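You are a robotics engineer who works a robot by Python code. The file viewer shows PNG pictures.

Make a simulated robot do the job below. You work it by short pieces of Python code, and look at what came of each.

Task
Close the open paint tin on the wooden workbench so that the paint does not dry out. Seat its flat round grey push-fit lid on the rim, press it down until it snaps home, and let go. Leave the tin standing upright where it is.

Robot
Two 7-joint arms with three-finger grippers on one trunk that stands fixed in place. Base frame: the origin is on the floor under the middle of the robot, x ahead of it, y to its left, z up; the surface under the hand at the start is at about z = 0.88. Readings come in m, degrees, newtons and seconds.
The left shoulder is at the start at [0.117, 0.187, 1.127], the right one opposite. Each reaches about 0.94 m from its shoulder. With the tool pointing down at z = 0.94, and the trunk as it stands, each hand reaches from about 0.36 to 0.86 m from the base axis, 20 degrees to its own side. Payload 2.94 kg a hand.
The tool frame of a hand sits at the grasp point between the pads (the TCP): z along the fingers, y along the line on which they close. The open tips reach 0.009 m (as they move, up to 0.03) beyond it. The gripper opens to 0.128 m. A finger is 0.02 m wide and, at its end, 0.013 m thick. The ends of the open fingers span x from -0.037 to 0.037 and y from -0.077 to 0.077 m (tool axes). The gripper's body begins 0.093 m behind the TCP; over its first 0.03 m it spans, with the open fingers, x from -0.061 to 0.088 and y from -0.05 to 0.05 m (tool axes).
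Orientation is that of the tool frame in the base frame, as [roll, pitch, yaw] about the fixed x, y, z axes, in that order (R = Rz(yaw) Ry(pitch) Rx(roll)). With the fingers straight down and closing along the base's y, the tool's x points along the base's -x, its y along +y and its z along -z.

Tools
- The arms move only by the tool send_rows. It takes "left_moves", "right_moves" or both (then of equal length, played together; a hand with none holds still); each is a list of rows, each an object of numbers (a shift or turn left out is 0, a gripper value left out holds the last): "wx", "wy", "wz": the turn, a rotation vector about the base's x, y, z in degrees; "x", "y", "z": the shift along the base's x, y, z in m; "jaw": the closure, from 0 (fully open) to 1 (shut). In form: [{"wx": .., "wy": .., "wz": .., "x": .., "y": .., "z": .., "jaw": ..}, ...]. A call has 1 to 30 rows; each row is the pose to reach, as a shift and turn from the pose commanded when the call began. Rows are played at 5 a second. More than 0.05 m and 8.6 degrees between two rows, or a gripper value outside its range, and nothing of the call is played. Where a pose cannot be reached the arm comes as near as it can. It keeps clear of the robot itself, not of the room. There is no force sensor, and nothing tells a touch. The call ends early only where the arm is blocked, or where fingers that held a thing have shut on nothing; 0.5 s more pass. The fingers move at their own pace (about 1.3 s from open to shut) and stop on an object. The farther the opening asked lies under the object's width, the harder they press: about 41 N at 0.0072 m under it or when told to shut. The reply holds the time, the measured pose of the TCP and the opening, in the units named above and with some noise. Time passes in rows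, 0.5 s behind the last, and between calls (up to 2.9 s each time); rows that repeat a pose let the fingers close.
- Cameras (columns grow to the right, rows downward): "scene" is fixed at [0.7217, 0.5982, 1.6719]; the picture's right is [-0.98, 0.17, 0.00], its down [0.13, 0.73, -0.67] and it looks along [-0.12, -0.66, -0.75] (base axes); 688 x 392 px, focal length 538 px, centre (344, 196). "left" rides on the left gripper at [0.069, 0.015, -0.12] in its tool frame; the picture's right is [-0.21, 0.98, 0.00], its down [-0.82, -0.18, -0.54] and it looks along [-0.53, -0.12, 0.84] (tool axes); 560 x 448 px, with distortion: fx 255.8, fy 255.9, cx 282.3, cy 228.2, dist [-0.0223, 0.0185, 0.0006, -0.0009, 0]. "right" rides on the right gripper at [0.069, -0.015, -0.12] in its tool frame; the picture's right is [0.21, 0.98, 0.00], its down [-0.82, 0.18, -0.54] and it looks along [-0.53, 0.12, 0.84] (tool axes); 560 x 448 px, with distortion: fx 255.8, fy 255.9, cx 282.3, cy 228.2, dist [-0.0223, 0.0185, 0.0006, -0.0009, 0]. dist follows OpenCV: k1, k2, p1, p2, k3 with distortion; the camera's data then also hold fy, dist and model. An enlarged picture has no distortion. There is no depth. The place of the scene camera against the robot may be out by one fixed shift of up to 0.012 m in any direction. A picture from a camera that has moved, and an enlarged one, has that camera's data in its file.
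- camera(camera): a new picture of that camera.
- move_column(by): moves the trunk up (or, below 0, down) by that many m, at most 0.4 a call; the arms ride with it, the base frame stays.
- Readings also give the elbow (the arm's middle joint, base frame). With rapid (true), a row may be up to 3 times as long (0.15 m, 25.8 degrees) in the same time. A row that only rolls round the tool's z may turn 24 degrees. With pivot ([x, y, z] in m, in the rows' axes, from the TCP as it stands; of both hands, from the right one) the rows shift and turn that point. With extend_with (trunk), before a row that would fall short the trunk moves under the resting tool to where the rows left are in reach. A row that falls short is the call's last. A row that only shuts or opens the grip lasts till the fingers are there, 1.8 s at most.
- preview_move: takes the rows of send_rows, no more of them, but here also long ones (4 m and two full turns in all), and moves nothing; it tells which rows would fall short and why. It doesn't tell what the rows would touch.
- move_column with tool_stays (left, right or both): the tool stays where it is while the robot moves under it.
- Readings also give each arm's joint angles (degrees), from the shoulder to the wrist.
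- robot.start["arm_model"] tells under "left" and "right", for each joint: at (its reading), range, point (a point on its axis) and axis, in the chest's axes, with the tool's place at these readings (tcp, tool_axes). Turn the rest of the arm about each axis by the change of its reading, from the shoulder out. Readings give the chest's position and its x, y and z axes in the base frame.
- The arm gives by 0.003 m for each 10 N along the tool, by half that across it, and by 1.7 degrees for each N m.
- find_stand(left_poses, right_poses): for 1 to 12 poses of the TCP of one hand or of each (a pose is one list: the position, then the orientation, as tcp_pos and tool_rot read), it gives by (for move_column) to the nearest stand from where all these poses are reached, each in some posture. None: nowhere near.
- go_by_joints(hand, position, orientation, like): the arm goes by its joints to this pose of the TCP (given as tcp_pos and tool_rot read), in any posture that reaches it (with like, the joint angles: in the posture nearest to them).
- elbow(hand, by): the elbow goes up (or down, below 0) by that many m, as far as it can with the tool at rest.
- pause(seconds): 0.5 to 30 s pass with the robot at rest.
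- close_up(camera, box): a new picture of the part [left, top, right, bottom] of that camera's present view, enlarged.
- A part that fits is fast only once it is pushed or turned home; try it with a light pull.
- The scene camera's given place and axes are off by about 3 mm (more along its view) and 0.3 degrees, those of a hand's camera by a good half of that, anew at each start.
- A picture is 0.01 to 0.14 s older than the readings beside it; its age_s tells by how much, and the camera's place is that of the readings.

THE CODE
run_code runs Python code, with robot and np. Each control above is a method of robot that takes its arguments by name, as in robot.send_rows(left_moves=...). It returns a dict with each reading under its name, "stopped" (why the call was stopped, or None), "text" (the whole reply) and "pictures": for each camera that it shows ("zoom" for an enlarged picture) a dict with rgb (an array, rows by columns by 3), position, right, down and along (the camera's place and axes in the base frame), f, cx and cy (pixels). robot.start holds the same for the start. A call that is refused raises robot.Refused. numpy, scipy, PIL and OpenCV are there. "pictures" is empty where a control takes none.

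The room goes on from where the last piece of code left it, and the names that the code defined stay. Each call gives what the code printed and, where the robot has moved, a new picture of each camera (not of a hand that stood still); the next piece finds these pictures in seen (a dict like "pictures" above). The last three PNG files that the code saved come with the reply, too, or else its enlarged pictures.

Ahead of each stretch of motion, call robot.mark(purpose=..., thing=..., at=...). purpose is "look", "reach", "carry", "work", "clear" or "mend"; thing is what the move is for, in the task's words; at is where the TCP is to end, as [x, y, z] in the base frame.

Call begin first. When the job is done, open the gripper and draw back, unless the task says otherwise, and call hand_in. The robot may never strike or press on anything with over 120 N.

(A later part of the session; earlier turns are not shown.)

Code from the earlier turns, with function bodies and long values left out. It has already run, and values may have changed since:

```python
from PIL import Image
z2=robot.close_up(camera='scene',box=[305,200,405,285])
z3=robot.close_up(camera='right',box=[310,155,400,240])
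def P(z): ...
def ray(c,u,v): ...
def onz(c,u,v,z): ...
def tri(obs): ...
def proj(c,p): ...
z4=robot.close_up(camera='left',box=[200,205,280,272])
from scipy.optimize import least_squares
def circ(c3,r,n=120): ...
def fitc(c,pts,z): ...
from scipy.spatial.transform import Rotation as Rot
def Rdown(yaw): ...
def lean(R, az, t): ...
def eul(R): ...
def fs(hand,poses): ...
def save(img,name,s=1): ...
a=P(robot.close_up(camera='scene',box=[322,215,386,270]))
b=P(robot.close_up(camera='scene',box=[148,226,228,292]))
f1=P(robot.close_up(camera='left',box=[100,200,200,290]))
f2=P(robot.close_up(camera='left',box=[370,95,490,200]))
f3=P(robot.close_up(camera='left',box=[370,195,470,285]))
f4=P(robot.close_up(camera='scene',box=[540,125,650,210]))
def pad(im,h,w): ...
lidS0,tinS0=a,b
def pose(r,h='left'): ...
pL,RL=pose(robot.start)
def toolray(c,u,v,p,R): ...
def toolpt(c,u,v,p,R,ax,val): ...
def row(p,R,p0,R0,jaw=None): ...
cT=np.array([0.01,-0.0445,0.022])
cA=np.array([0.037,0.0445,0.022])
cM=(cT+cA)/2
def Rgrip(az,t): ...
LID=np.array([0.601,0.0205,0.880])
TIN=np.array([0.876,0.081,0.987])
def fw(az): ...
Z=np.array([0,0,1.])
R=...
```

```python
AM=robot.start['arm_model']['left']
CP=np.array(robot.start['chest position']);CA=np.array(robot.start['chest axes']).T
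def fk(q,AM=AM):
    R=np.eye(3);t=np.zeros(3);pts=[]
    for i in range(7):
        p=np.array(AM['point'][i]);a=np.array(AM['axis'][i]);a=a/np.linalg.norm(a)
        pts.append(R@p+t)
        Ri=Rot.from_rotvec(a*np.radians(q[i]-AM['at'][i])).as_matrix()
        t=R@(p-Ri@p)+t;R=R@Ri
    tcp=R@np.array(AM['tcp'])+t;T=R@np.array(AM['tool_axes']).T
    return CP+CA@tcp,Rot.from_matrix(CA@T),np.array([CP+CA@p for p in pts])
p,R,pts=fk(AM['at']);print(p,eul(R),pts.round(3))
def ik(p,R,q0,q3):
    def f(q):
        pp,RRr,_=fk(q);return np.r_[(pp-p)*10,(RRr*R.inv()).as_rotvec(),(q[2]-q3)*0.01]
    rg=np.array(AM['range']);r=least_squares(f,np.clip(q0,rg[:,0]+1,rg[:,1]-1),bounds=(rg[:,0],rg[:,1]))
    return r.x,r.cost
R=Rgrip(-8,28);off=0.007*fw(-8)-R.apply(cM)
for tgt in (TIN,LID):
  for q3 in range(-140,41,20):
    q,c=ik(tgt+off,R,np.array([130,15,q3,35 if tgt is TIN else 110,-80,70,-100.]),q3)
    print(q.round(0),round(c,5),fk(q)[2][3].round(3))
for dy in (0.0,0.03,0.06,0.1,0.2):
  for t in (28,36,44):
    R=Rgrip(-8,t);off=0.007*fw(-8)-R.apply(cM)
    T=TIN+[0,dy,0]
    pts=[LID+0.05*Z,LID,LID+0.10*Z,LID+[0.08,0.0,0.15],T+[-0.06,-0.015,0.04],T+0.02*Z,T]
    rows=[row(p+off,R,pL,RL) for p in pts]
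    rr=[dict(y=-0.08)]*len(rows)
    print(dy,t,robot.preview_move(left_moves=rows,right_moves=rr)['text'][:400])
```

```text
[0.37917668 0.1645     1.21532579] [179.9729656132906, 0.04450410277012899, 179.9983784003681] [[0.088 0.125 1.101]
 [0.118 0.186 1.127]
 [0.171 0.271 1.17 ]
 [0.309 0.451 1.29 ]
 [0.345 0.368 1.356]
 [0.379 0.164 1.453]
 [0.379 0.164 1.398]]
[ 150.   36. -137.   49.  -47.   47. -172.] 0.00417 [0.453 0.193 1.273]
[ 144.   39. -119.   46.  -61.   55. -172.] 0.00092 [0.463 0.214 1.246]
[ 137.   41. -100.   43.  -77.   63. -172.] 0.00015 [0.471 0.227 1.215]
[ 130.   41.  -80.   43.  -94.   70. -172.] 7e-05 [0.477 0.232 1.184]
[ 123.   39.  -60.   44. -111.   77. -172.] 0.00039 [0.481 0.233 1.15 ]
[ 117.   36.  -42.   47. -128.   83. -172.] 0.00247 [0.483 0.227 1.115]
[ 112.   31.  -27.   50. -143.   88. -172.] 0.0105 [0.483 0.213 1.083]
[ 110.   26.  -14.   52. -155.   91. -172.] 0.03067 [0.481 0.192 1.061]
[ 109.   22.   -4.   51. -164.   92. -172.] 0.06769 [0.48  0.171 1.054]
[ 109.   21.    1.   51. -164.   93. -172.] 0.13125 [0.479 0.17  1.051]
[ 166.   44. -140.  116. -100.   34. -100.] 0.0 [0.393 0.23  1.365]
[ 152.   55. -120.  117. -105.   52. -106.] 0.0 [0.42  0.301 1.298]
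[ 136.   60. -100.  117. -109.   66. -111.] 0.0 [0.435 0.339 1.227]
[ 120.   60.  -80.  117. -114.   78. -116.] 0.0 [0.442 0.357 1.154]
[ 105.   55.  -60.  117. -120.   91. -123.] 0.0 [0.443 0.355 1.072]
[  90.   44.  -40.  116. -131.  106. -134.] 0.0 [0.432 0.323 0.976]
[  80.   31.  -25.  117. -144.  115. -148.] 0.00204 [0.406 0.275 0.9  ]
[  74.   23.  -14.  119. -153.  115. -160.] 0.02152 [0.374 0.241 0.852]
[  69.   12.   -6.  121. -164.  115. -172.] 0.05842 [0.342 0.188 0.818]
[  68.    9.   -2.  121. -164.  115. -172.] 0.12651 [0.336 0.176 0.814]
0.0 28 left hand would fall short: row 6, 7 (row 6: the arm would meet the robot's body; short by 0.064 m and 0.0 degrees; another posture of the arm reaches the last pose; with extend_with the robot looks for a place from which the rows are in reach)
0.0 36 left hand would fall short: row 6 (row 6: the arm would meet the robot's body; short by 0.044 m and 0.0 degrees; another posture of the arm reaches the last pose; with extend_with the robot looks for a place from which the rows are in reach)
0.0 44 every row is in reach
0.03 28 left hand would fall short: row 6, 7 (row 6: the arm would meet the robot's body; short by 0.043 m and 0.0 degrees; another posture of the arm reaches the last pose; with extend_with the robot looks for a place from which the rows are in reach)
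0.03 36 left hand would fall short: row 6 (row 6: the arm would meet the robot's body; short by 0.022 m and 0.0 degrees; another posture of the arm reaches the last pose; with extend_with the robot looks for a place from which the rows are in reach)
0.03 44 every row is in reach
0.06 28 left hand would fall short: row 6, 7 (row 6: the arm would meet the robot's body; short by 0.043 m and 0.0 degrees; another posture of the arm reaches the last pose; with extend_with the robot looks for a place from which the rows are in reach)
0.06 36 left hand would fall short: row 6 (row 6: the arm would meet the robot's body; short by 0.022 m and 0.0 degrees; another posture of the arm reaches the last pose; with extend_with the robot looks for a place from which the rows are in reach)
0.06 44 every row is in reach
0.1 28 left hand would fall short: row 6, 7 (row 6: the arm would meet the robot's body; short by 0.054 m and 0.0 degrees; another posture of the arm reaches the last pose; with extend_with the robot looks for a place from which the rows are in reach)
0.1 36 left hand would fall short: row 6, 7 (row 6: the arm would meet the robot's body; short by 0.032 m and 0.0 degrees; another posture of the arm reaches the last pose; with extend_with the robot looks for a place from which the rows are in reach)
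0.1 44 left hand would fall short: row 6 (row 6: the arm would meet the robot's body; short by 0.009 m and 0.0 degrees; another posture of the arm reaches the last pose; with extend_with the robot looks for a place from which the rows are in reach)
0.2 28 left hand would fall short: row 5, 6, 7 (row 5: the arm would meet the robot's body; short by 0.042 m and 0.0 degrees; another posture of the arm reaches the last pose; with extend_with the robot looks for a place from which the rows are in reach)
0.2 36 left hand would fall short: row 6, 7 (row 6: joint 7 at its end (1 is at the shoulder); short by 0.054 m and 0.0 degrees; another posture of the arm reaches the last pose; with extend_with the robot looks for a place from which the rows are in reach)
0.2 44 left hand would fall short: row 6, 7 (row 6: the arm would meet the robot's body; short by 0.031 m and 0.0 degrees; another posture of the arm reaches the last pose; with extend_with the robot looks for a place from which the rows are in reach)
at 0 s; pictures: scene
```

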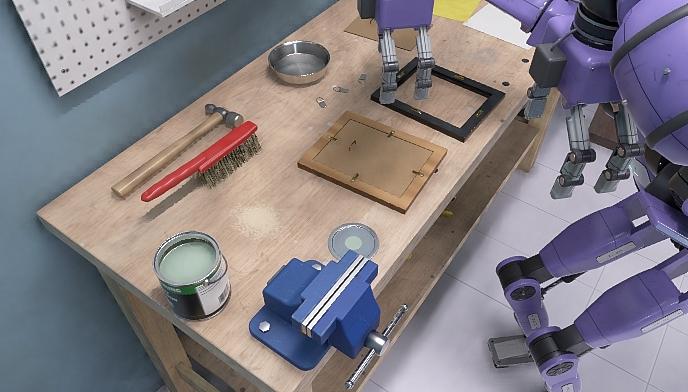

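```python
for az in (0,5,10,15,20,30):
  for t in (26,28,30,32):
    R=Rgrip(az,t);off=0.007*fw(az)-R.apply(cM)
    T=TIN
    pts=[LID+0.05*Z,LID,LID+0.10*Z,LID+[0.08,0.0,0.15],T+[-0.06,-0.015,0.04],T+0.02*Z,T]
    rows=[row(p+off,R,pL,RL) for p in pts]
    rr=[dict(y=-0.12)]*len(rows)
    q,c=ik(T+off+0.02*Z,R,np.array([130,15,-80,35,-80,70,-100.]),-80)
    print(az,t,q.round(0),robot.preview_move(left_moves=rows,right_moves=rr)['text'][:130])
```

```text
0 26 [ 133.   35.  -80.   31.  -94.   76. -170.] left hand would fall short: row 6, 7 (row 6: the arm would meet the robot's body; short by 0.055 m and 0.0 degrees; another postur
0 28 [ 132.   38.  -80.   38.  -96.   74. -166.] left hand would fall short: row 6 (row 6: the arm would meet the robot's body; short by 0.055 m and 0.0 degrees; another posture o
0 30 [ 132.   40.  -80.   43.  -98.   73. -163.] left hand would fall short: row 6 (row 6: the arm would meet the robot's body; short by 0.042 m and 0.0 degrees; another posture o
0 32 [ 131.   42.  -80.   48. -100.   71. -160.] left hand would fall short: row 6 (row 6: the arm would meet the robot's body; short by 0.044 m and 0.0 degrees; another posture o
5 26 [ 133.   33.  -80.   29.  -96.   77. -166.] left hand would fall short: row 6, 7 (row 6: the arm would meet the robot's body; short by 0.064 m and 0.0 degrees; another postur
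5 28 [ 132.   36.  -80.   36.  -98.   75. -162.] left hand would fall short: row 6 (row 6: the arm would meet the robot's body; short by 0.053 m and 0.0 degrees; another posture o
5 30 [ 132.   39.  -80.   42. -100.   74. -158.] left hand would fall short: row 6 (row 6: the arm would meet the robot's body; short by 0.052 m and 0.0 degrees; another posture o
5 32 [ 131.   41.  -80.   47. -102.   73. -155.] left hand would fall short: row 6 (row 6: the arm would meet the robot's body; short by 0.053 m and 0.0 degrees; another posture o
10 26 [ 133.   31.  -80.   26.  -98.   78. -162.] left hand would fall short: row 6, 7 (row 6: the arm would meet the robot's body; short by 0.055 m and 0.0 degrees; another postur
10 28 [ 133.   35.  -80.   34. -100.   77. -157.] left hand would fall short: row 6 (row 6: the arm would meet the robot's body; short by 0.053 m and 0.0 degrees; another posture o
10 30 [ 132.   37.  -80.   40. -102.   76. -154.] left hand would fall short: row 6 (row 6: the arm would meet the robot's body; short by 0.055 m and 0.0 degrees; another posture o
10 32 [ 132.   39.  -80.   45. -104.   75. -150.] left hand would fall short: row 6 (row 6: the arm would meet the robot's body; short by 0.041 m and 0.0 degrees; another posture o
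15 26 [ 134.   28.  -80.   21.  -99.   79. -159.] left hand would fall short: row 6, 7 (row 6: the arm would meet the robot's body; short by 0.064 m and 0.0 degrees; another postur
15 28 [ 133.   33.  -80.   31. -102.   78. -154.] left hand would fall short: row 6, 7 (row 6: the arm would meet the robot's body; short by 0.066 m and 0.0 degrees; another postur
15 30 [ 132.   35.  -80.   37. -104.   77. -150.] left hand would fall short: row 6 (row 6: the arm would meet the robot's body; short by 0.052 m and 0.0 degrees; another posture o
15 32 [ 132.   37.  -80.   42. -106.   77. -146.] left hand would fall short: row 6 (row 6: the arm would meet the robot's body; short by 0.053 m and 0.0 degrees; another posture o
20 26 [ 135.   23.  -80.   10. -100.   79. -160.] left hand would fall short: row 6, 7 (row 6: the arm would meet the robot's body; short by 0.066 m and 0.0 degrees; another postur
20 28 [ 134.   30.  -80.   26. -103.   79. -151.] left hand would fall short: row 6, 7 (row 6: the arm would meet the robot's body; short by 0.063 m and 0.0 degrees; another postur
20 30 [ 133.   33.  -80.   33. -105.   79. -146.] left hand would fall short: row 6 (row 6: the arm would meet the robot's body; short by 0.066 m and 0.0 degrees; another posture o
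20 32 [ 132.   35.  -80.   39. -108.   78. -143.] left hand would fall short: row 6 (row 6: the arm would meet the robot's body; short by 0.044 m and 0.0 degrees; another posture o
30 26 [ 135.   22.  -80.   10. -104.   80. -149.] left hand would fall short: row 5, 6, 7 (row 5: the arm would meet the robot's body; short by 0.01 m and 0.0 degrees; no clear pos
30 28 [ 135.   21.  -80.   10. -105.   80. -148.] left hand would fall short: row 5, 6, 7 (row 5: the arm would meet the robot's body; short by 0.012 m and 0.0 degrees; another pos
30 30 [ 134.   25.  -80.   20. -108.   81. -143.] left hand would fall short: row 6, 7 (row 6: the arm would meet the robot's body; short by 0.063 m and 0.0 degrees; another postur
30 32 [ 133.   29.  -80.   29. -110.   81. -138.] left hand would fall short: row 6, 7 (row 6: the arm would meet the robot's body; short by 0.064 m and 0.0 degrees; another postur
at 0 s; pictures: scene
```

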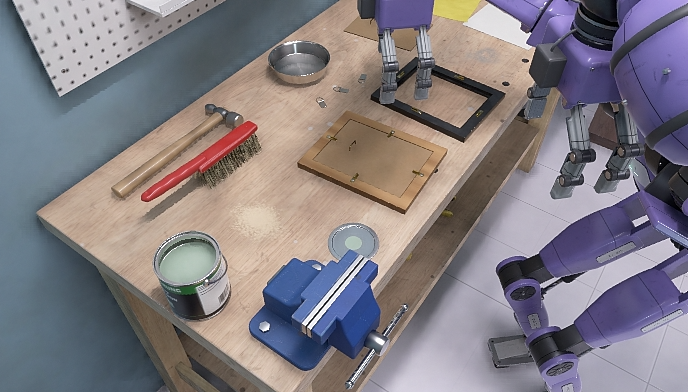

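```python
def trial(az,t,h=0.02,n=12,Rf=None,cm=None):
    R=Rgrip(az,t) if Rf is None else Rf
    off=0.007*fw(az)-R.apply(cM if cm is None else cm)
    T=TIN
    a=LID+[0.08,0.0,0.14];b=T+h*Z
    pts=[LID+0.05*Z,LID,LID+0.10*Z]+[a+(b-a)*np.sin(s*np.pi/2) for s in np.linspace(0,1,n)]+[T+0.5*h*Z,T]
    rows=[row(p+off,R,pL,RL) for p in pts]
    rr=[dict(y=-0.12)]*len(rows)
    return robot.preview_move(left_moves=rows,right_moves=rr)['text'][:170]
for az in (0,10):
  for t in (28,30,32,34,36,38,40):
    print(az,t,trial(az,t,n=24))
```

```text
0 28 left hand would fall short: row 18 (row 18: the arm would meet the robot's body; short by 0.008 m and 0.0 degrees; another posture of the arm reaches the last pose; with 
0 30 left hand would fall short: row 22 (row 22: the arm would meet the robot's body; short by 0.005 m and 0.0 degrees; another posture of the arm reaches the last pose; with 
0 32 every row is in reach
0 34 every row is in reach
0 36 every row is in reach
0 38 every row is in reach
0 40 every row is in reach
10 28 left hand would fall short: row 18 (row 18: the arm would meet the robot's body; short by 0.007 m and 0.0 degrees; another posture of the arm reaches the last pose; with 
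10 30 left hand would fall short: row 19 (row 19: the arm would meet the robot's body; short by 0.008 m and 0.0 degrees; another posture of the arm reaches the last pose; with 
10 32 every row is in reach
10 34 every row is in reach
10 36 every row is in reach
10 38 every row is in reach
10 40 every row is in reach
at 0 s; pictures: scene
```

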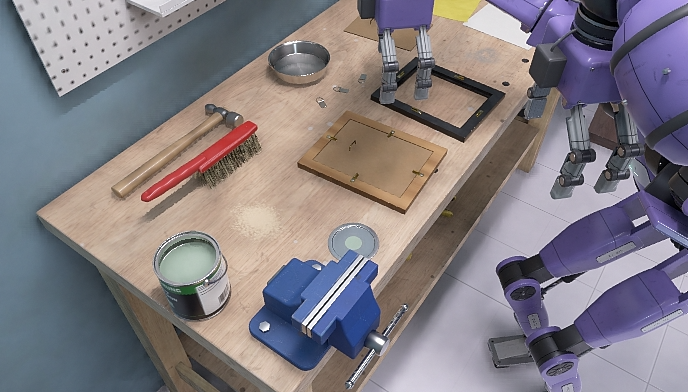

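```python
from math import comb
def ease(n):
    s=np.arange(1,n+1)/n;return 3*s**2-2*s**3
def bez(C,s):
    C=np.array(C);n=len(C)-1;return sum(comb(n,i)*s**i*(1-s)**(n-i)*C[i] for i in range(n+1))
cmd={'p':pL.copy(),'R':RL,'jaw':0.0}
def mkrows(C,R1,n,jaw=None):
    p0,R0=cmd['p'],cmd['R'];w=(R1*R0.inv()).as_rotvec();rows=[]
    for s in ease(n):
        rows.append(row(bez([p0]+list(C),s),Rot.from_rotvec(w*s)*R0,p0,R0,jaw))
    return rows
def play(rows,**k):
    r=robot.send_rows(left_moves=rows,**k);l=rows[-1]
    cmd['p']=cmd['p']+np.array([l.get(a,0) for a in 'xyz'])
    cmd['R']=Rot.from_rotvec(np.radians([l.get('w'+a,0) for a in 'xyz']))*cmd['R']
    print(r['text']);print('cmd',cmd['p'].round(4),np.round(eul(cmd['R']),2));return r
T_=34
Rg=Rgrip(0,T_);pg=LID+0.007*fw(0)-Rg.apply(cM)
pre=pg+0.03*Z
rows=mkrows([pre+[-0.07,0.0,0.13],pre],Rg,14,jaw=0.17)
rr=[dict(y=float(-0.10*s)) for s in list(ease(7))+[1]*7]
print(pre,robot.preview_move(left_moves=rows)['text'])
pv=robot.preview_move(left_moves=rows,right_moves=rr)['text'];print(pv)
if pv.startswith('every'):
    robot.mark(purpose='reach',thing='lid',at=[float(x) for x in pg])
    r1=play(rows,right_moves=rr)
```

```text
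[0.61434111 0.01367781 0.94081393] every row is in reach
every row is in reach
time_s: 3.2
left_tcp_pos: [0.614, 0.0133, 0.94]
left_tool_rot: [169.0, 32.3, 160.2]
left_gripper_width: 0.1062
left_joint angles: [147.9, 56.8, -110.1, 120.4, -111.1, 65.4, -95.1]
left_elbow: [0.4223, 0.3154, 1.2785]
right_tcp_pos: [0.5128, -0.2212, 1.145]
right_tool_rot: [-180.0, 0.1, 179.9]
right_gripper_width: 0.128
right_joint angles: [132.4, 85.0, -60.6, 105.7, -64.3, 113.5, -121.8]
right_elbow: [0.3271, -0.4644, 1.2347]
left joints allow a turn about the tool's z of: [80.0, 0.0]
right joints allow a turn about the tool's z of: [0.0, -50.0]
trunk travel left (down, up): [-0.315, 0.232]
chest position: [0.0708, -0.0006, 1.113]
chest axes: [[0.8314, -0.0001, -0.5557], [0.0, 1.0, -0.0001], [0.5557, 0.0001, 0.8314]]
cmd [0.6143 0.0137 0.9408] [168.92  32.35 159.9 ]
at 3 s; pictures: scene, right, left
```

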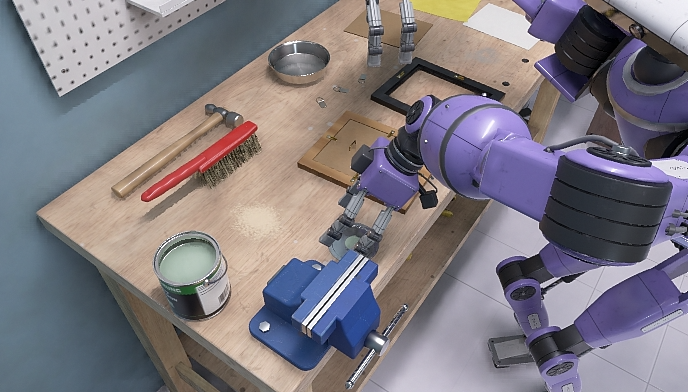

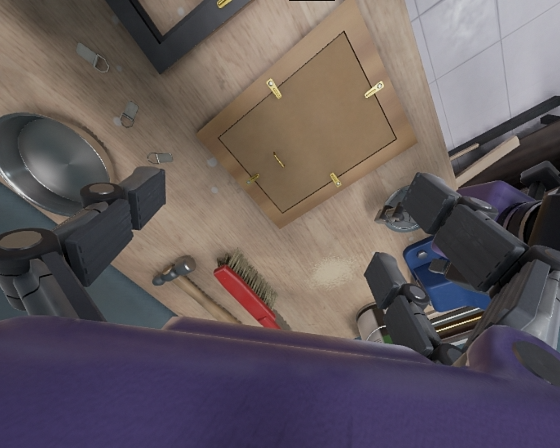

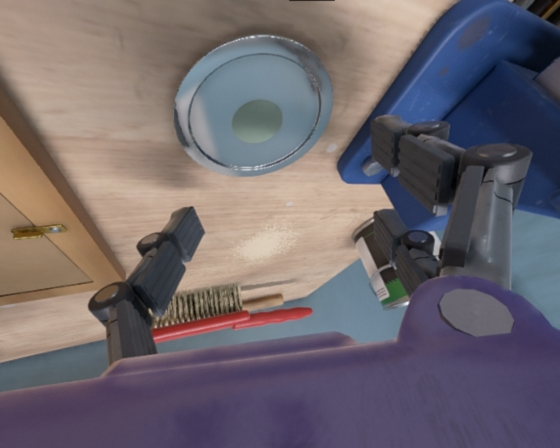

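```python
p1,R1=pose(r1)
g1=P(robot.close_up(camera='left',box=[160,25,350,185]))
g2=P(robot.close_up(camera='left',box=[150,195,225,270]))
g3=P(robot.close_up(camera='left',box=[350,105,430,185]))
g4=P(robot.close_up(camera='left',box=[350,195,430,275]))
g5=P(robot.close_up(camera='left',box=[225,15,305,75]))
g6=P(robot.close_up(camera='scene',box=[305,175,405,275]))
save(g1['rgb'],'a.png',2)
save(np.vstack([np.hstack([pad(g2['rgb'],448,560),pad(g3['rgb'],448,560)]),np.hstack([pad(g4['rgb'],448,560),pad(g5['rgb'],448,560)])]),'f.png')
save(g6['rgb'],'b.png',2)
print(g1['position'],R1.inv().apply(g1['position']-p1))
```

```text
[0.4958 0.0479 1.0065] [ 0.06837567  0.01591262 -0.1210876 ]
at 3 s; pictures: a.png, f.png, b.png
```

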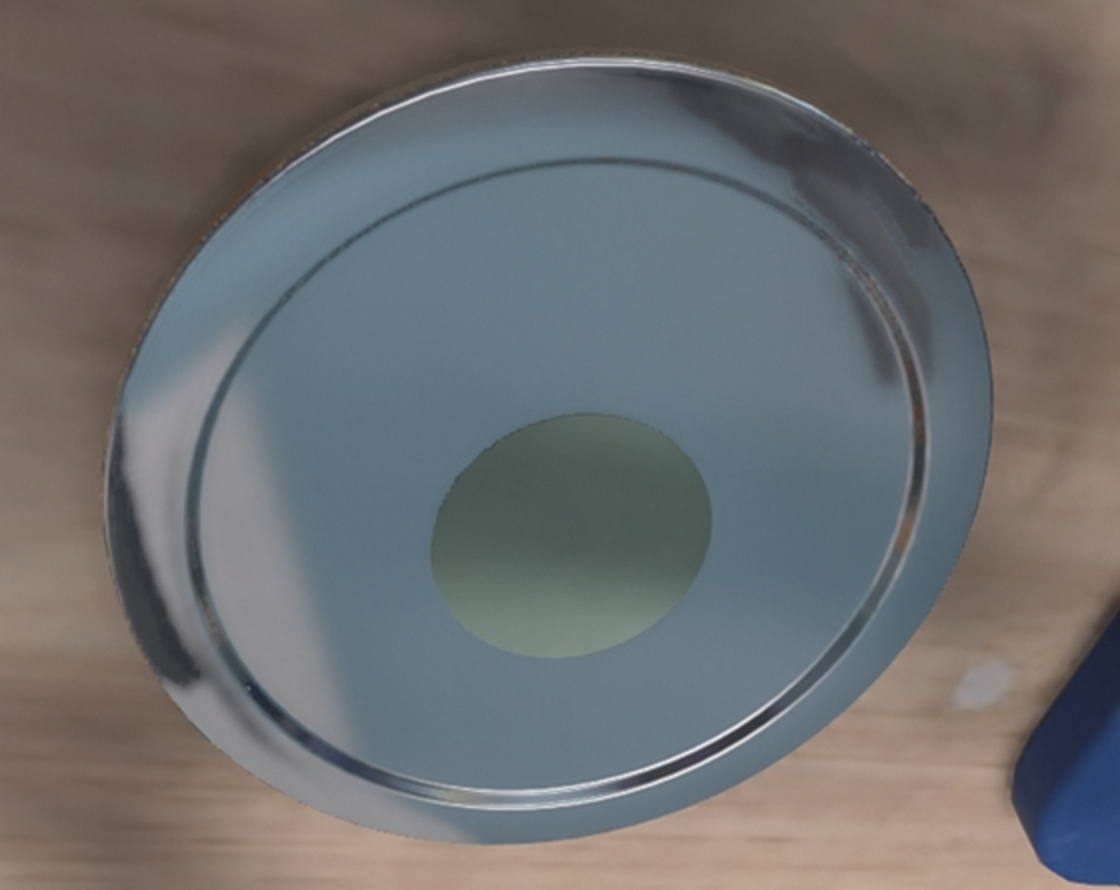

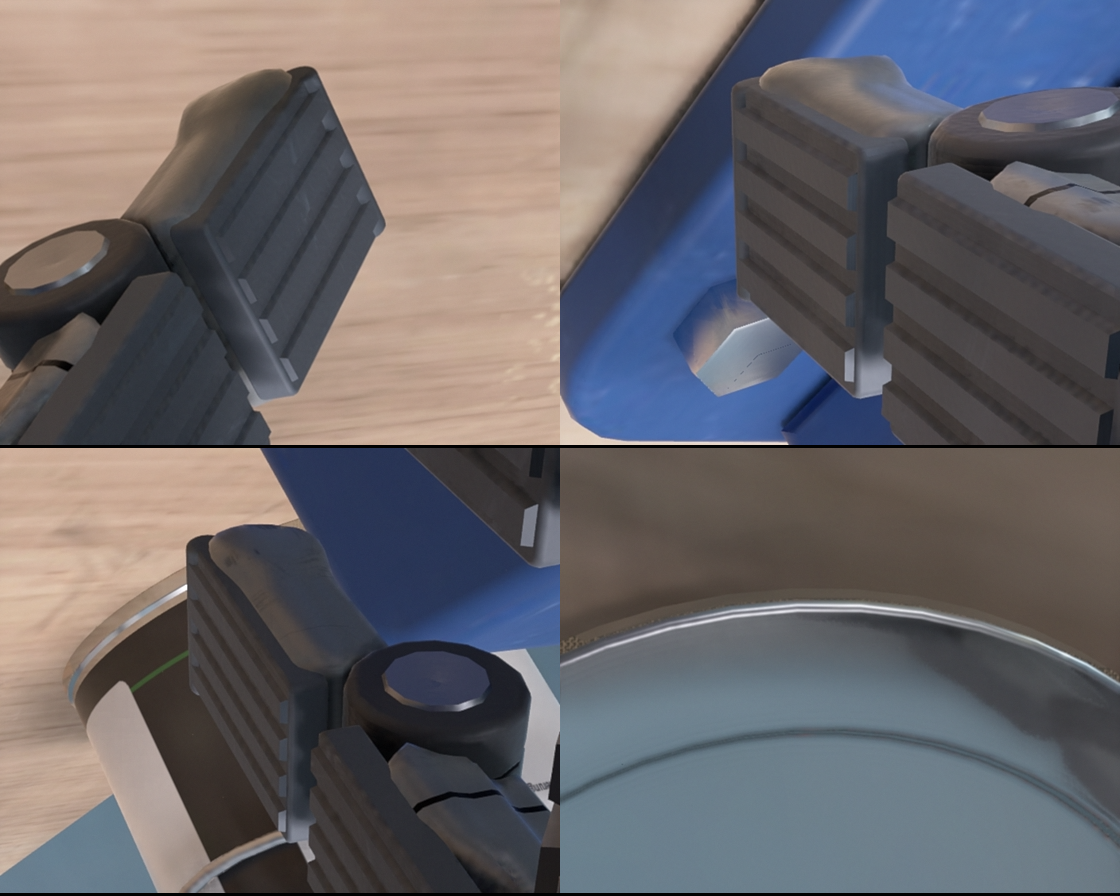

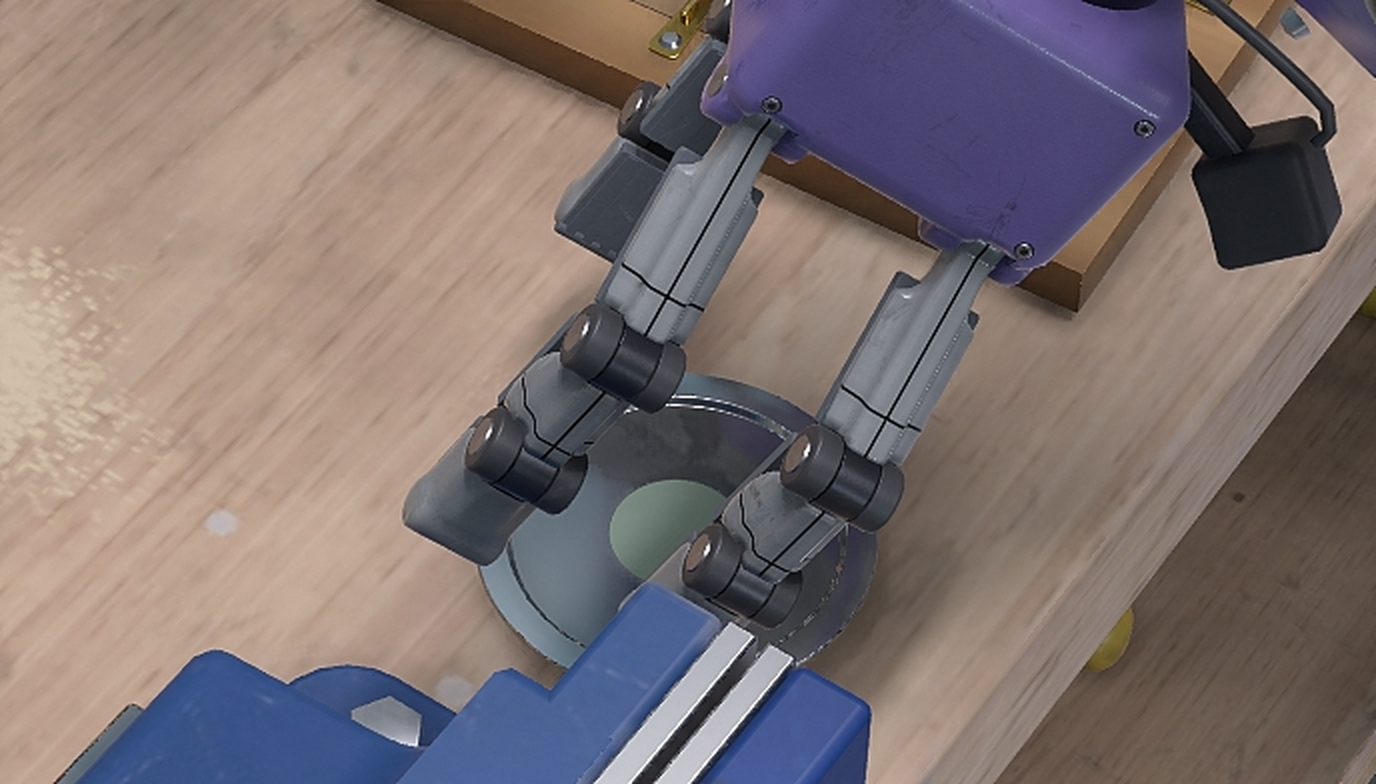

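```python
def h2(pts): return [((u+0.5)/2-0.5,(v+0.5)/2-0.5) for u,v in pts]
out=h2([(993,395),(975,520),(930,610),(800,745),(650,818),(500,843),(350,822),(230,760),(160,680),(104,510)])
grn=h2([(431,550),(711,520),(590,412),(552,658),(462,475),(680,445),(675,605),(462,626)])
print('white',tri([(g1,492,342),(P(z4),420,338)]),tri([(g1,492,342),(P(z3),307,389)]),tri([(g1,492,342),(P(z2),207,291)]),tri([(g1,492,342),(P(z2),207,291),(P(z3),307,389),(P(z4),420,338)]))
for z in (0.878,0.880,0.882,0.884,0.886):
    print(z,'outer',fitc(g1,out,z),'green',fitc(g1,grn,z),'white',onz(g1,492,342,z).round(4))
outS=h2([(314,400),(1049,400),(680,108),(420,195),(940,200),(345,290),(1018,290),(540,129),(820,131)])
grnS=h2([(560,398),(803,398),(680,302),(684,497),(595,330),(767,330),(767,467),(596,467)])
for z in (0.878,0.880,0.882,0.884,0.886):
    print(z,'S outer',fitc(lidS0,outS,z),'green',fitc(lidS0,grnS,z),'white',onz(lidS0,139,343,z).round(4))
for name,c,uv,x,y in [('th tip +x',g2,(314,67),0.01,-0.053),('th tip -x',g2,(387,227),-0.01,-0.053),('th base +x',g2,(204,226),0.01,-0.053),('th base -x',g2,(297,396),-0.01,-0.053),
   ('A tip +x',g3,(171,84),0.037,0.053),('A tip -x',g3,(178,296),0.017,0.053),('A base +x',g3,(304,149),0.037,0.053),('A base -x',g3,(295,397),0.017,0.053),
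   ('B tip +x',g4,(186,91),-0.017,0.053),('B tip -x',g4,(188,245),-0.037,0.053),('B base +x',g4,(292,235),-0.017,0.053),('B base -x',g4,(285,395),-0.037,0.053)]:
    print(name,toolpt(c,*uv,p1,R1,0,x),toolpt(c,*uv,p1,R1,1,y))
print('thumb -x corner',tri([(g2,387,227),(g6,277,112)]),R1.inv().apply(tri([(g2,387,227),(g6,277,112)])[0]-p1))
```

```text
white (array([0.65866552, 0.05477646, 0.88056954]), [0.0006, 0.0006]) (array([0.65680655, 0.05450254, 0.8805497 ]), [0.001, 0.001]) (array([0.65866896, 0.05443329, 0.88082912]), [0.001, 0.001]) (array([0.65816591, 0.05425698, 0.88051465]), [0.001, 0.0013, 0.0018, 0.0009])
0.878 outer (array([0.6057, 0.0201, 0.0489]), np.float64(0.0003)) green (array([0.605 , 0.0202, 0.016 ]), np.float64(0.0002)) white [0.6612 0.0554 0.878 ]
0.88 outer (array([0.604 , 0.0206, 0.0482]), np.float64(0.0003)) green (array([0.6033, 0.0206, 0.0157]), np.float64(0.0002)) white [0.6586 0.0552 0.88  ]
0.882 outer (array([0.6023, 0.021 , 0.0474]), np.float64(0.0003)) green (array([0.6016, 0.0211, 0.0155]), np.float64(0.0002)) white [0.6561 0.0551 0.882 ]
0.884 outer (array([0.6006, 0.0214, 0.0466]), np.float64(0.0003)) green (array([0.5999, 0.0215, 0.0152]), np.float64(0.0002)) white [0.6535 0.055  0.884 ]
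0.886 outer (array([0.5989, 0.0219, 0.0459]), np.float64(0.0003)) green (array([0.5982, 0.0219, 0.015 ]), np.float64(0.0002)) white [0.6509 0.0549 0.886 ]
0.878 S outer (array([0.6009, 0.0154, 0.0471]), np.float64(0.0004)) green (array([0.6011, 0.0161, 0.0156]), np.float64(0.0002)) white [0.6589 0.0514 0.878 ]
0.88 S outer (array([0.6012, 0.0169, 0.047 ]), np.float64(0.0004)) green (array([0.6014, 0.0176, 0.0156]), np.float64(0.0002)) white [0.6591 0.0528 0.88  ]
0.882 S outer (array([0.6015, 0.0184, 0.0469]), np.float64(0.0004)) green (array([0.6017, 0.019 , 0.0155]), np.float64(0.0002)) white [0.6592 0.0542 0.882 ]
0.884 S outer (array([0.6019, 0.0198, 0.0468]), np.float64(0.0004)) green (array([0.602 , 0.0205, 0.0155]), np.float64(0.0002)) white [0.6594 0.0555 0.884 ]
0.886 S outer (array([0.6022, 0.0213, 0.0466]), np.float64(0.0004)) green (array([0.6023, 0.022 , 0.0154]), np.float64(0.0002)) white [0.6596 0.0569 0.886 ]
th tip +x [ 0.01   -0.0517  0.0148] [ 0.0089 -0.053   0.0174]
th tip -x [-0.01   -0.0519  0.015 ] [-0.0113 -0.053   0.0173]
th base +x [ 0.01   -0.0527 -0.0138] [ 0.0098 -0.053  -0.0133]
th base -x [-0.01   -0.0532 -0.0127] [-0.0097 -0.053  -0.0131]
A tip +x [0.037  0.0533 0.0128] [0.0372 0.053  0.0119]
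A tip -x [0.017  0.0537 0.0143] [0.018  0.053  0.0117]
A base +x [ 0.037   0.0547 -0.0149] [ 0.0384  0.053  -0.0197]
A base -x [ 0.017   0.055  -0.0131] [ 0.0197  0.053  -0.0187]
B tip +x [-0.017   0.0539  0.0154] [-0.015   0.053   0.0122]
B tip -x [-0.037   0.0532  0.014 ] [-0.0365  0.053   0.0134]
B base +x [-0.017   0.0553 -0.0128] [-0.0121  0.053  -0.019 ]
B base -x [-0.037   0.0549 -0.0127] [-0.032   0.053  -0.0179]
thumb -x corner (array([ 0.61990868, -0.04166836,  0.92410861]), [0.0014, 0.0014]) [-0.01194618 -0.05383205  0.01638195]
at 3 s; pictures: none, as the robot has not moved
```

```python
print('cam from cmd',(cmd['p']+cmd['R'].apply([0.069,0.015,-0.12])).round(4),[c['position'] for c in (g1,g2,g3,g4,g5)])
for uv in [(314,67),(300,66),(280,69),(240,78),(188,105),(178,145)]: print(toolpt(g2,*uv,p1,R1,0,0.01))
cT=np.array([0.01,-0.0437,0.021]);cA=np.array([0.037,0.0437,0.021]);cM=(cT+cA)/2
LID=np.array([0.601,0.021,0.8792])
Rg=Rgrip(0,T_);pg=LID+0.009*fw(0)-Rg.apply(cM)
rows=mkrows([pg],Rg,5)
robot.mark(purpose='reach',thing='lid',at=[float(x) for x in pg])
r2=play(rows)
p2,R2=pose(r2)
h1=P(robot.close_up(camera='left',box=[160,50,410,250]))
hs=P(robot.close_up(camera='scene',box=[305,195,405,280]))
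save(h1['rgb'],'a.png',2);save(hs['rgb'],'b.png',2)
```

```text
cam from cmd [0.4961 0.0481 1.0058] [array([0.4958, 0.0479, 1.0065]), array([0.4958, 0.0479, 1.0065]), array([0.4958, 0.0479, 1.0065]), array([0.4958, 0.0479, 1.0065]), array([0.4958, 0.0479, 1.0065])]
[ 0.01   -0.0517  0.0148]
[ 0.01   -0.0535  0.0158]
[ 0.01   -0.0558  0.016 ]
[ 0.01   -0.0601  0.0158]
[ 0.01   -0.0643  0.0118]
[ 0.01   -0.0619  0.0031]
time_s: 3.8
left_tcp_pos: [0.6138, 0.0134, 0.9398]
left_tool_rot: [169.0, 32.3, 160.2]
left_gripper_width: 0.1062
left_joint angles: [147.9, 56.8, -110.0, 120.4, -111.0, 65.4, -95.1]
left_elbow: [0.4223, 0.3154, 1.2785]
right_tcp_pos: [0.5128, -0.2214, 1.1446]
right_tool_rot: [-180.0, 0.0, 179.9]
right_gripper_width: 0.128
right_joint angles: [132.4, 85.0, -60.6, 105.7, -64.3, 113.5, -121.8]
right_elbow: [0.3271, -0.4644, 1.2347]
left joints allow a turn about the tool's z of: [80.0, 0.0]
trunk travel left (down, up): [-0.316, 0.231]
chest position: [0.0708, -0.0007, 1.1129]
chest axes: [[0.8313, 0.0, -0.5558], [0.0, 1.0, 0.0], [0.5558, 0.0, 0.8313]]
stopped in row 1 (left hand): the arm was blocked (arm near the robot's body); the commanded pose is now the measured one
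cmd [0.6169 0.0141 0.9092] [168.74  32.3  159.56]
at 4 s; pictures: scene, a.png, b.png
```

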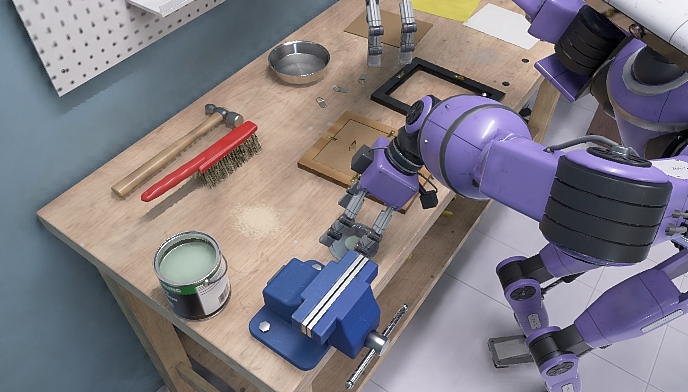

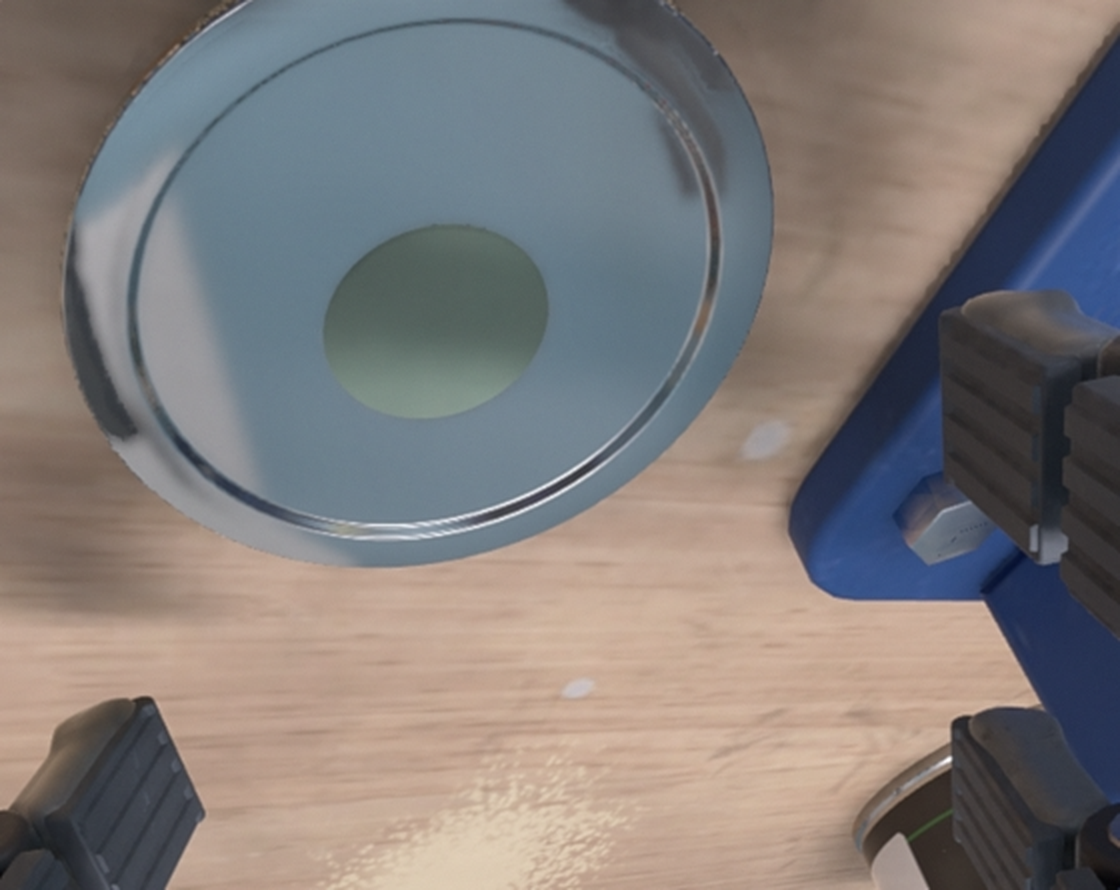

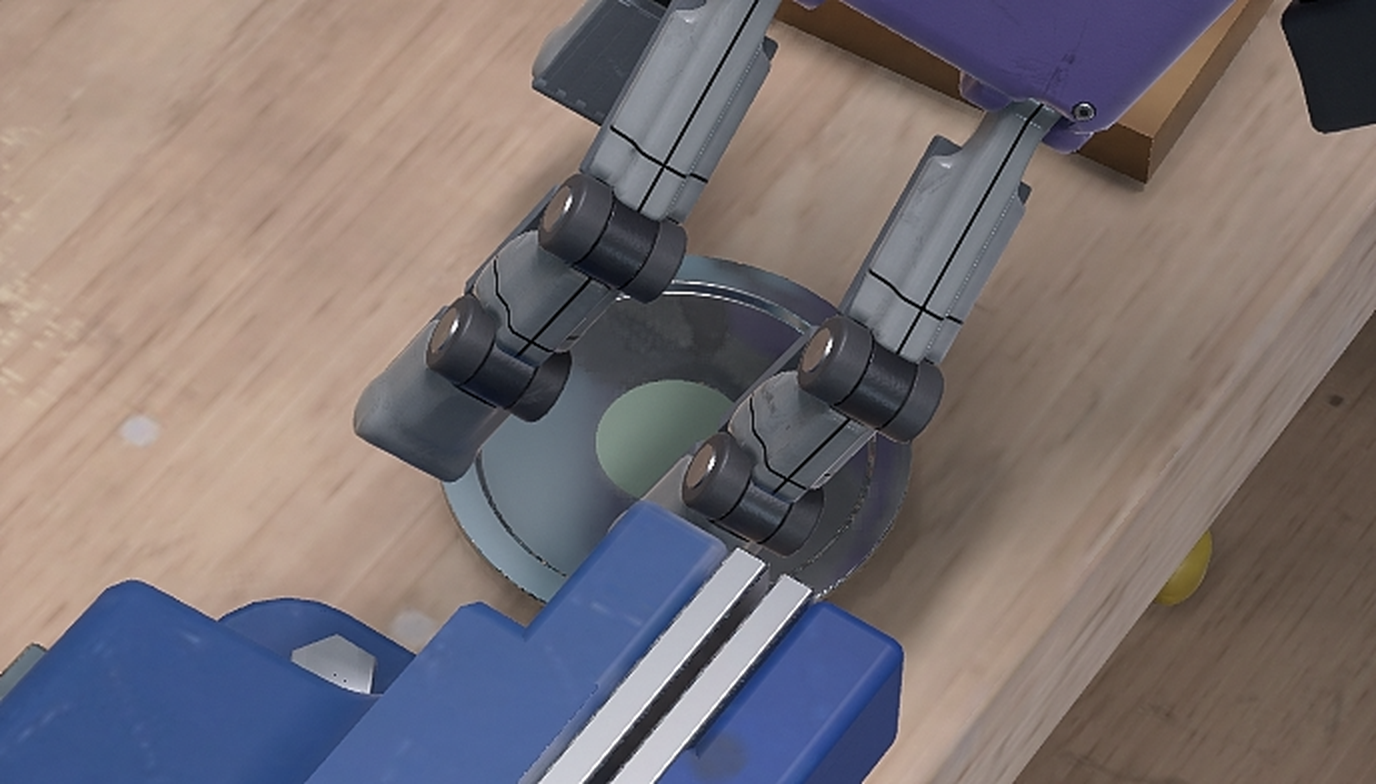

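```python
cmd['p']=(p1+p2)/2;cmd['R']=R2
for n in (1,3,5):
    print(n,robot.preview_move(left_moves=mkrows([pg],Rg,n))['text'])
print(robot.preview_move(left_moves=[dict(z=0.02)])['text'])
print(robot.preview_move(left_moves=[dict(x=0.02)])['text'])
qn=np.array(r2['left_joint angles'])
for q3 in (-110,-100,-90,-80,-70,-60):
    q,c=ik(pg,Rg,qn,q3);print(q.round(0),fk(q)[2][3].round(3))
Rt=Rgrip(6,T_);pt=TIN+0.009*fw(6)-Rt.apply(cM)
for q3 in (-110,-100,-90,-80,-70,-60,-50):
    q,c=ik(pt,Rt,qn,q3);print(q.round(0),fk(q)[2][3].round(3))
```

```text
1 every row is in reach
3 every row is in reach
5 every row is in reach
every row is in reach
every row is in reach
[ 144.   56. -110.  120. -116.   65.  -93.] [0.435 0.311 1.259]
[ 135.   58. -100.  120. -118.   72.  -97.] [0.442 0.329 1.221]
[ 127.   58.  -90.  120. -120.   78. -100.] [0.446 0.341 1.183]
[ 119.   58.  -80.  120. -123.   84. -104.] [0.448 0.348 1.143]
[ 111.   56.  -70.  120. -126.   90. -108.] [0.448 0.35  1.101]
[ 103.   53.  -60.  120. -129.   97. -113.] [0.445 0.346 1.056]
[ 141.   41. -110.   51.  -82.   58. -150.] [0.465 0.224 1.236]
[ 137.   42. -100.   51.  -90.   62. -149.] [0.469 0.233 1.218]
[ 133.   42.  -90.   51.  -98.   67. -150.] [0.473 0.239 1.2  ]
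[ 129.   42.  -80.   51. -106.   71. -150.] [0.476 0.241 1.18 ]
[ 125.   41.  -70.   51. -114.   75. -152.] [0.479 0.241 1.16 ]
[ 122.   39.  -60.   51. -121.   78. -154.] [0.482 0.237 1.14 ]
[ 118.   37.  -50.   51. -130.   82. -157.] [0.483 0.23  1.121]
at 4 s; pictures: scene
```

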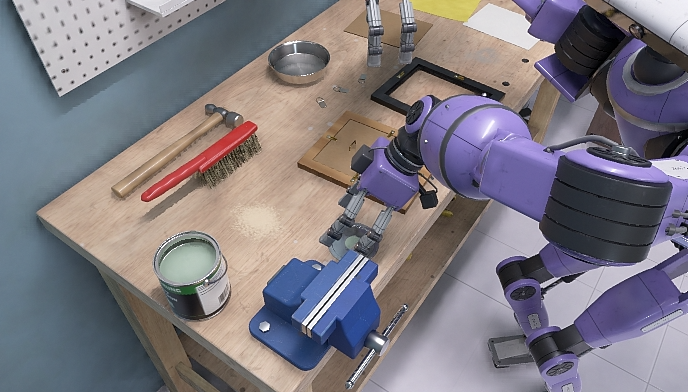

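```python
robot.mark(purpose='reach',thing='lid',at=[float(x) for x in pg])
r3=robot.elbow(hand='left',by=-0.12);print(r3['text'])
p3,R3=pose(r3)
def play(rows,**k):
    r=robot.send_rows(left_moves=rows,**k);l=rows[-1]
    if r['stopped']:
        cmd['p'],cmd['R']=pose(r)
    else:
        cmd['p']=cmd['p']+np.array([l.get(a,0) for a in 'xyz'])
        cmd['R']=Rot.from_rotvec(np.radians([l.get('w'+a,0) for a in 'xyz']))*cmd['R']
    print('\n'.join(x for x in r['text'].split('\n') if not x.startswith(('right','chest ax','trunk'))));print('cmd',cmd['p'].round(4),np.round(eul(cmd['R']),2));return r
c=robot.camera(camera='left')['pictures']['left'];print({a:b for a,b in c.items() if a!='rgb'});print({a:b for a,b in g1.items() if a!='rgb'})
```

```text
time_s: 4.2
left_tcp_pos: [0.6139, 0.0134, 0.9399]
left_tool_rot: [169.0, 32.3, 160.2]
left_gripper_width: 0.1062
left_joint angles: [147.9, 56.8, -110.0, 120.4, -111.0, 65.4, -95.1]
left_elbow: [0.4223, 0.3154, 1.2785]
left hand out of reach, approached as far as the arm can: row 1
right_tcp_pos: [0.5128, -0.2214, 1.1447]
right_tool_rot: [-180.0, 0.0, 179.9]
right_gripper_width: 0.128
right_joint angles: [132.4, 85.0, -60.6, 105.7, -64.3, 113.5, -121.8]
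right_elbow: [0.3271, -0.4644, 1.2347]
trunk travel left (down, up): [-0.316, 0.231]
chest position: [0.0708, -0.0007, 1.1129]
chest axes: [[0.8313, 0.0, -0.5558], [0.0, 1.0, 0.0], [0.5558, 0.0, 0.8313]]
{'position': array([0.4957, 0.0479, 1.0065]), 'right': array([0.4021, 0.8744, 0.2715]), 'down': array([ 0.3105, -0.4092,  0.858 ]), 'along': array([ 0.8613, -0.2607, -0.4361]), 'f': 255.8, 'cx': 282.3, 'cy': 228.2, 'fy': 255.9, 'dist': array([-0.0223,  0.0185,  0.0006, -0.0009,  0.    ]), 'model': 'radial', 'age_s': 0.043}
{'position': array([0.4958, 0.0479, 1.0065]), 'right': array([0.4023, 0.8742, 0.2717]), 'down': array([ 0.3099, -0.4093,  0.8582]), 'along': array([ 0.8615, -0.261 , -0.4356]), 'f': 705.2, 'cx': 355.1, 'cy': 564.7, 'age_s': 0.024}
at 4 s; pictures: scene
```

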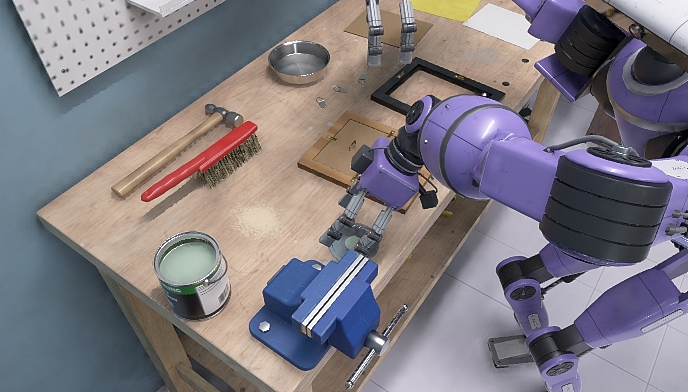

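```python
s=P(robot.close_up(camera='scene',box=[380,0,688,280]));save(s['rgb'],'a.png',2)
for d in [dict(),dict(z=-0.003),dict(z=-0.01),dict(z=-0.03),dict(y=0.01),dict(y=-0.01),dict(y=-0.04),dict(x=-0.02),dict(x=-0.05),dict(x=0.05),dict(z=0.05),dict(wy=8),dict(wy=-8),dict(wx=8),dict(wx=-8),dict(wz=8),dict(wz=-8)]:
    print(d,robot.preview_move(left_moves=[d])['text'][:200])
```

```text
{} every row is in reach
{'z': -0.003} every row is in reach
{'z': -0.01} every row is in reach
{'z': -0.03} every row is in reach
{'y': 0.01} every row is in reach
{'y': -0.01} every row is in reach
{'y': -0.04} every row is in reach
{'x': -0.02} every row is in reach
{'x': -0.05} every row is in reach
{'x': 0.05} every row is in reach
{'z': 0.05} every row is in reach
{'wy': 8} every row is in reach
{'wy': -8} every row is in reach
{'wx': 8} every row is in reach
{'wx': -8} every row is in reach
{'wz': 8} every row is in reach
{'wz': -8} every row is in reach
at 4 s; pictures: scene, a.png
```

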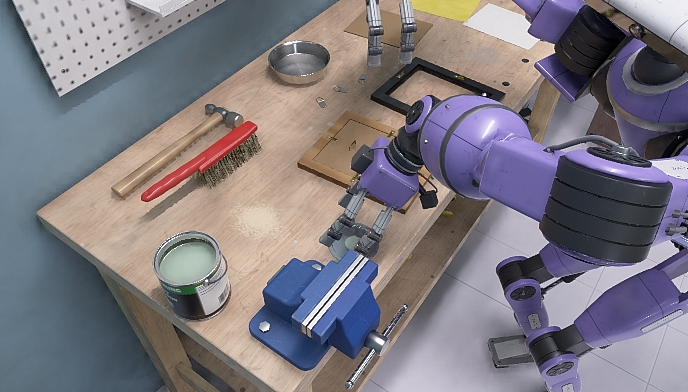

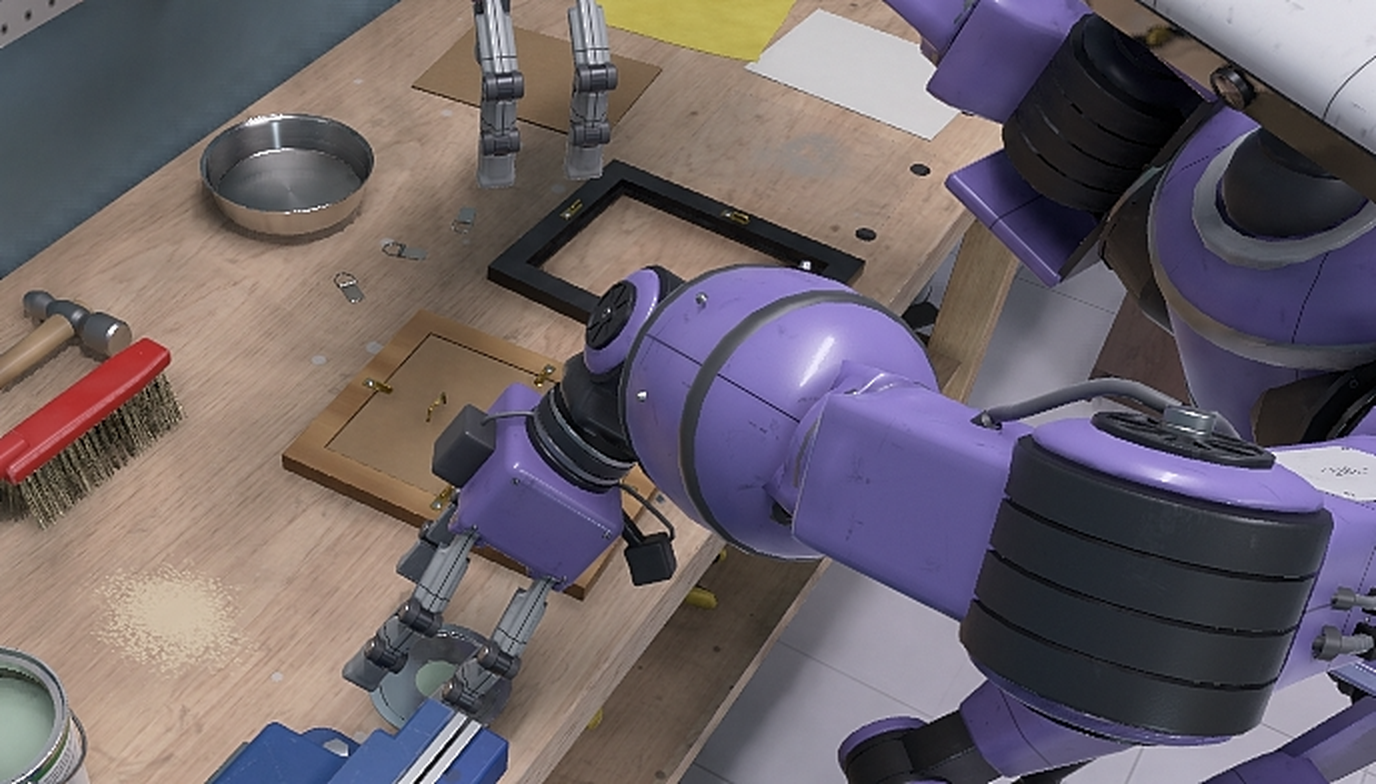

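```python
cmd['p']=p3.copy();cmd['R']=R3
rows=mkrows([pg],Rg,4)
pv=robot.preview_move(left_moves=rows)['text'];print(pv)
C=[pg,pg+[0,0,0.14],pg+[0.05,0,0.17],pt+[-0.08,-0.02,0.04],pt+0.02*Z]
w=(Rt*Rg.inv()).as_rotvec()
more=[row(bez(C,s),Rot.from_rotvec(w*s)*Rg,cmd['p'],cmd['R']) for s in ease(22)]+[row(pt+0.01*Z,Rt,cmd['p'],cmd['R']),row(pt,Rt,cmd['p'],cmd['R'])]
print(robot.preview_move(left_moves=rows+more)['text'])
if pv.startswith('every'):
    r2=play(rows)
    p2,R2=pose(r2)
    h1=P(robot.close_up(camera='left',box=[160,50,410,250]))
    hs=P(robot.close_up(camera='scene',box=[305,195,405,280]))
    save(h1['rgb'],'a.png',2);save(hs['rgb'],'b.png',2)
```

```text
every row is in reach
left hand would fall short: row 24 (row 24: the arm would meet the robot's body; short by 0.01 m and 0.0 degrees; another posture of the arm reaches the last pose; with extend_with the robot looks for a place from which the rows are in reach)
time_s: 5.2
left_tcp_pos: [0.6149, 0.0155, 0.9321]
left_tool_rot: [169.0, 32.3, 160.2]
left_gripper_width: 0.1062
left_joint angles: [148.7, 56.0, -112.3, 120.3, -111.7, 63.7, -93.9]
left_elbow: [0.4241, 0.3059, 1.2837]
left joints allow a turn about the tool's z of: [90.0, 0.0]
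chest position: [0.0706, -0.0007, 1.1125]
stopped in row 3 (left hand): the arm was blocked (arm near the robot's body); the commanded pose is now the measured one
cmd [0.6149 0.0155 0.9321] [169.   32.3 160.2]
at 5 s; pictures: scene, left, a.png, b.png
```

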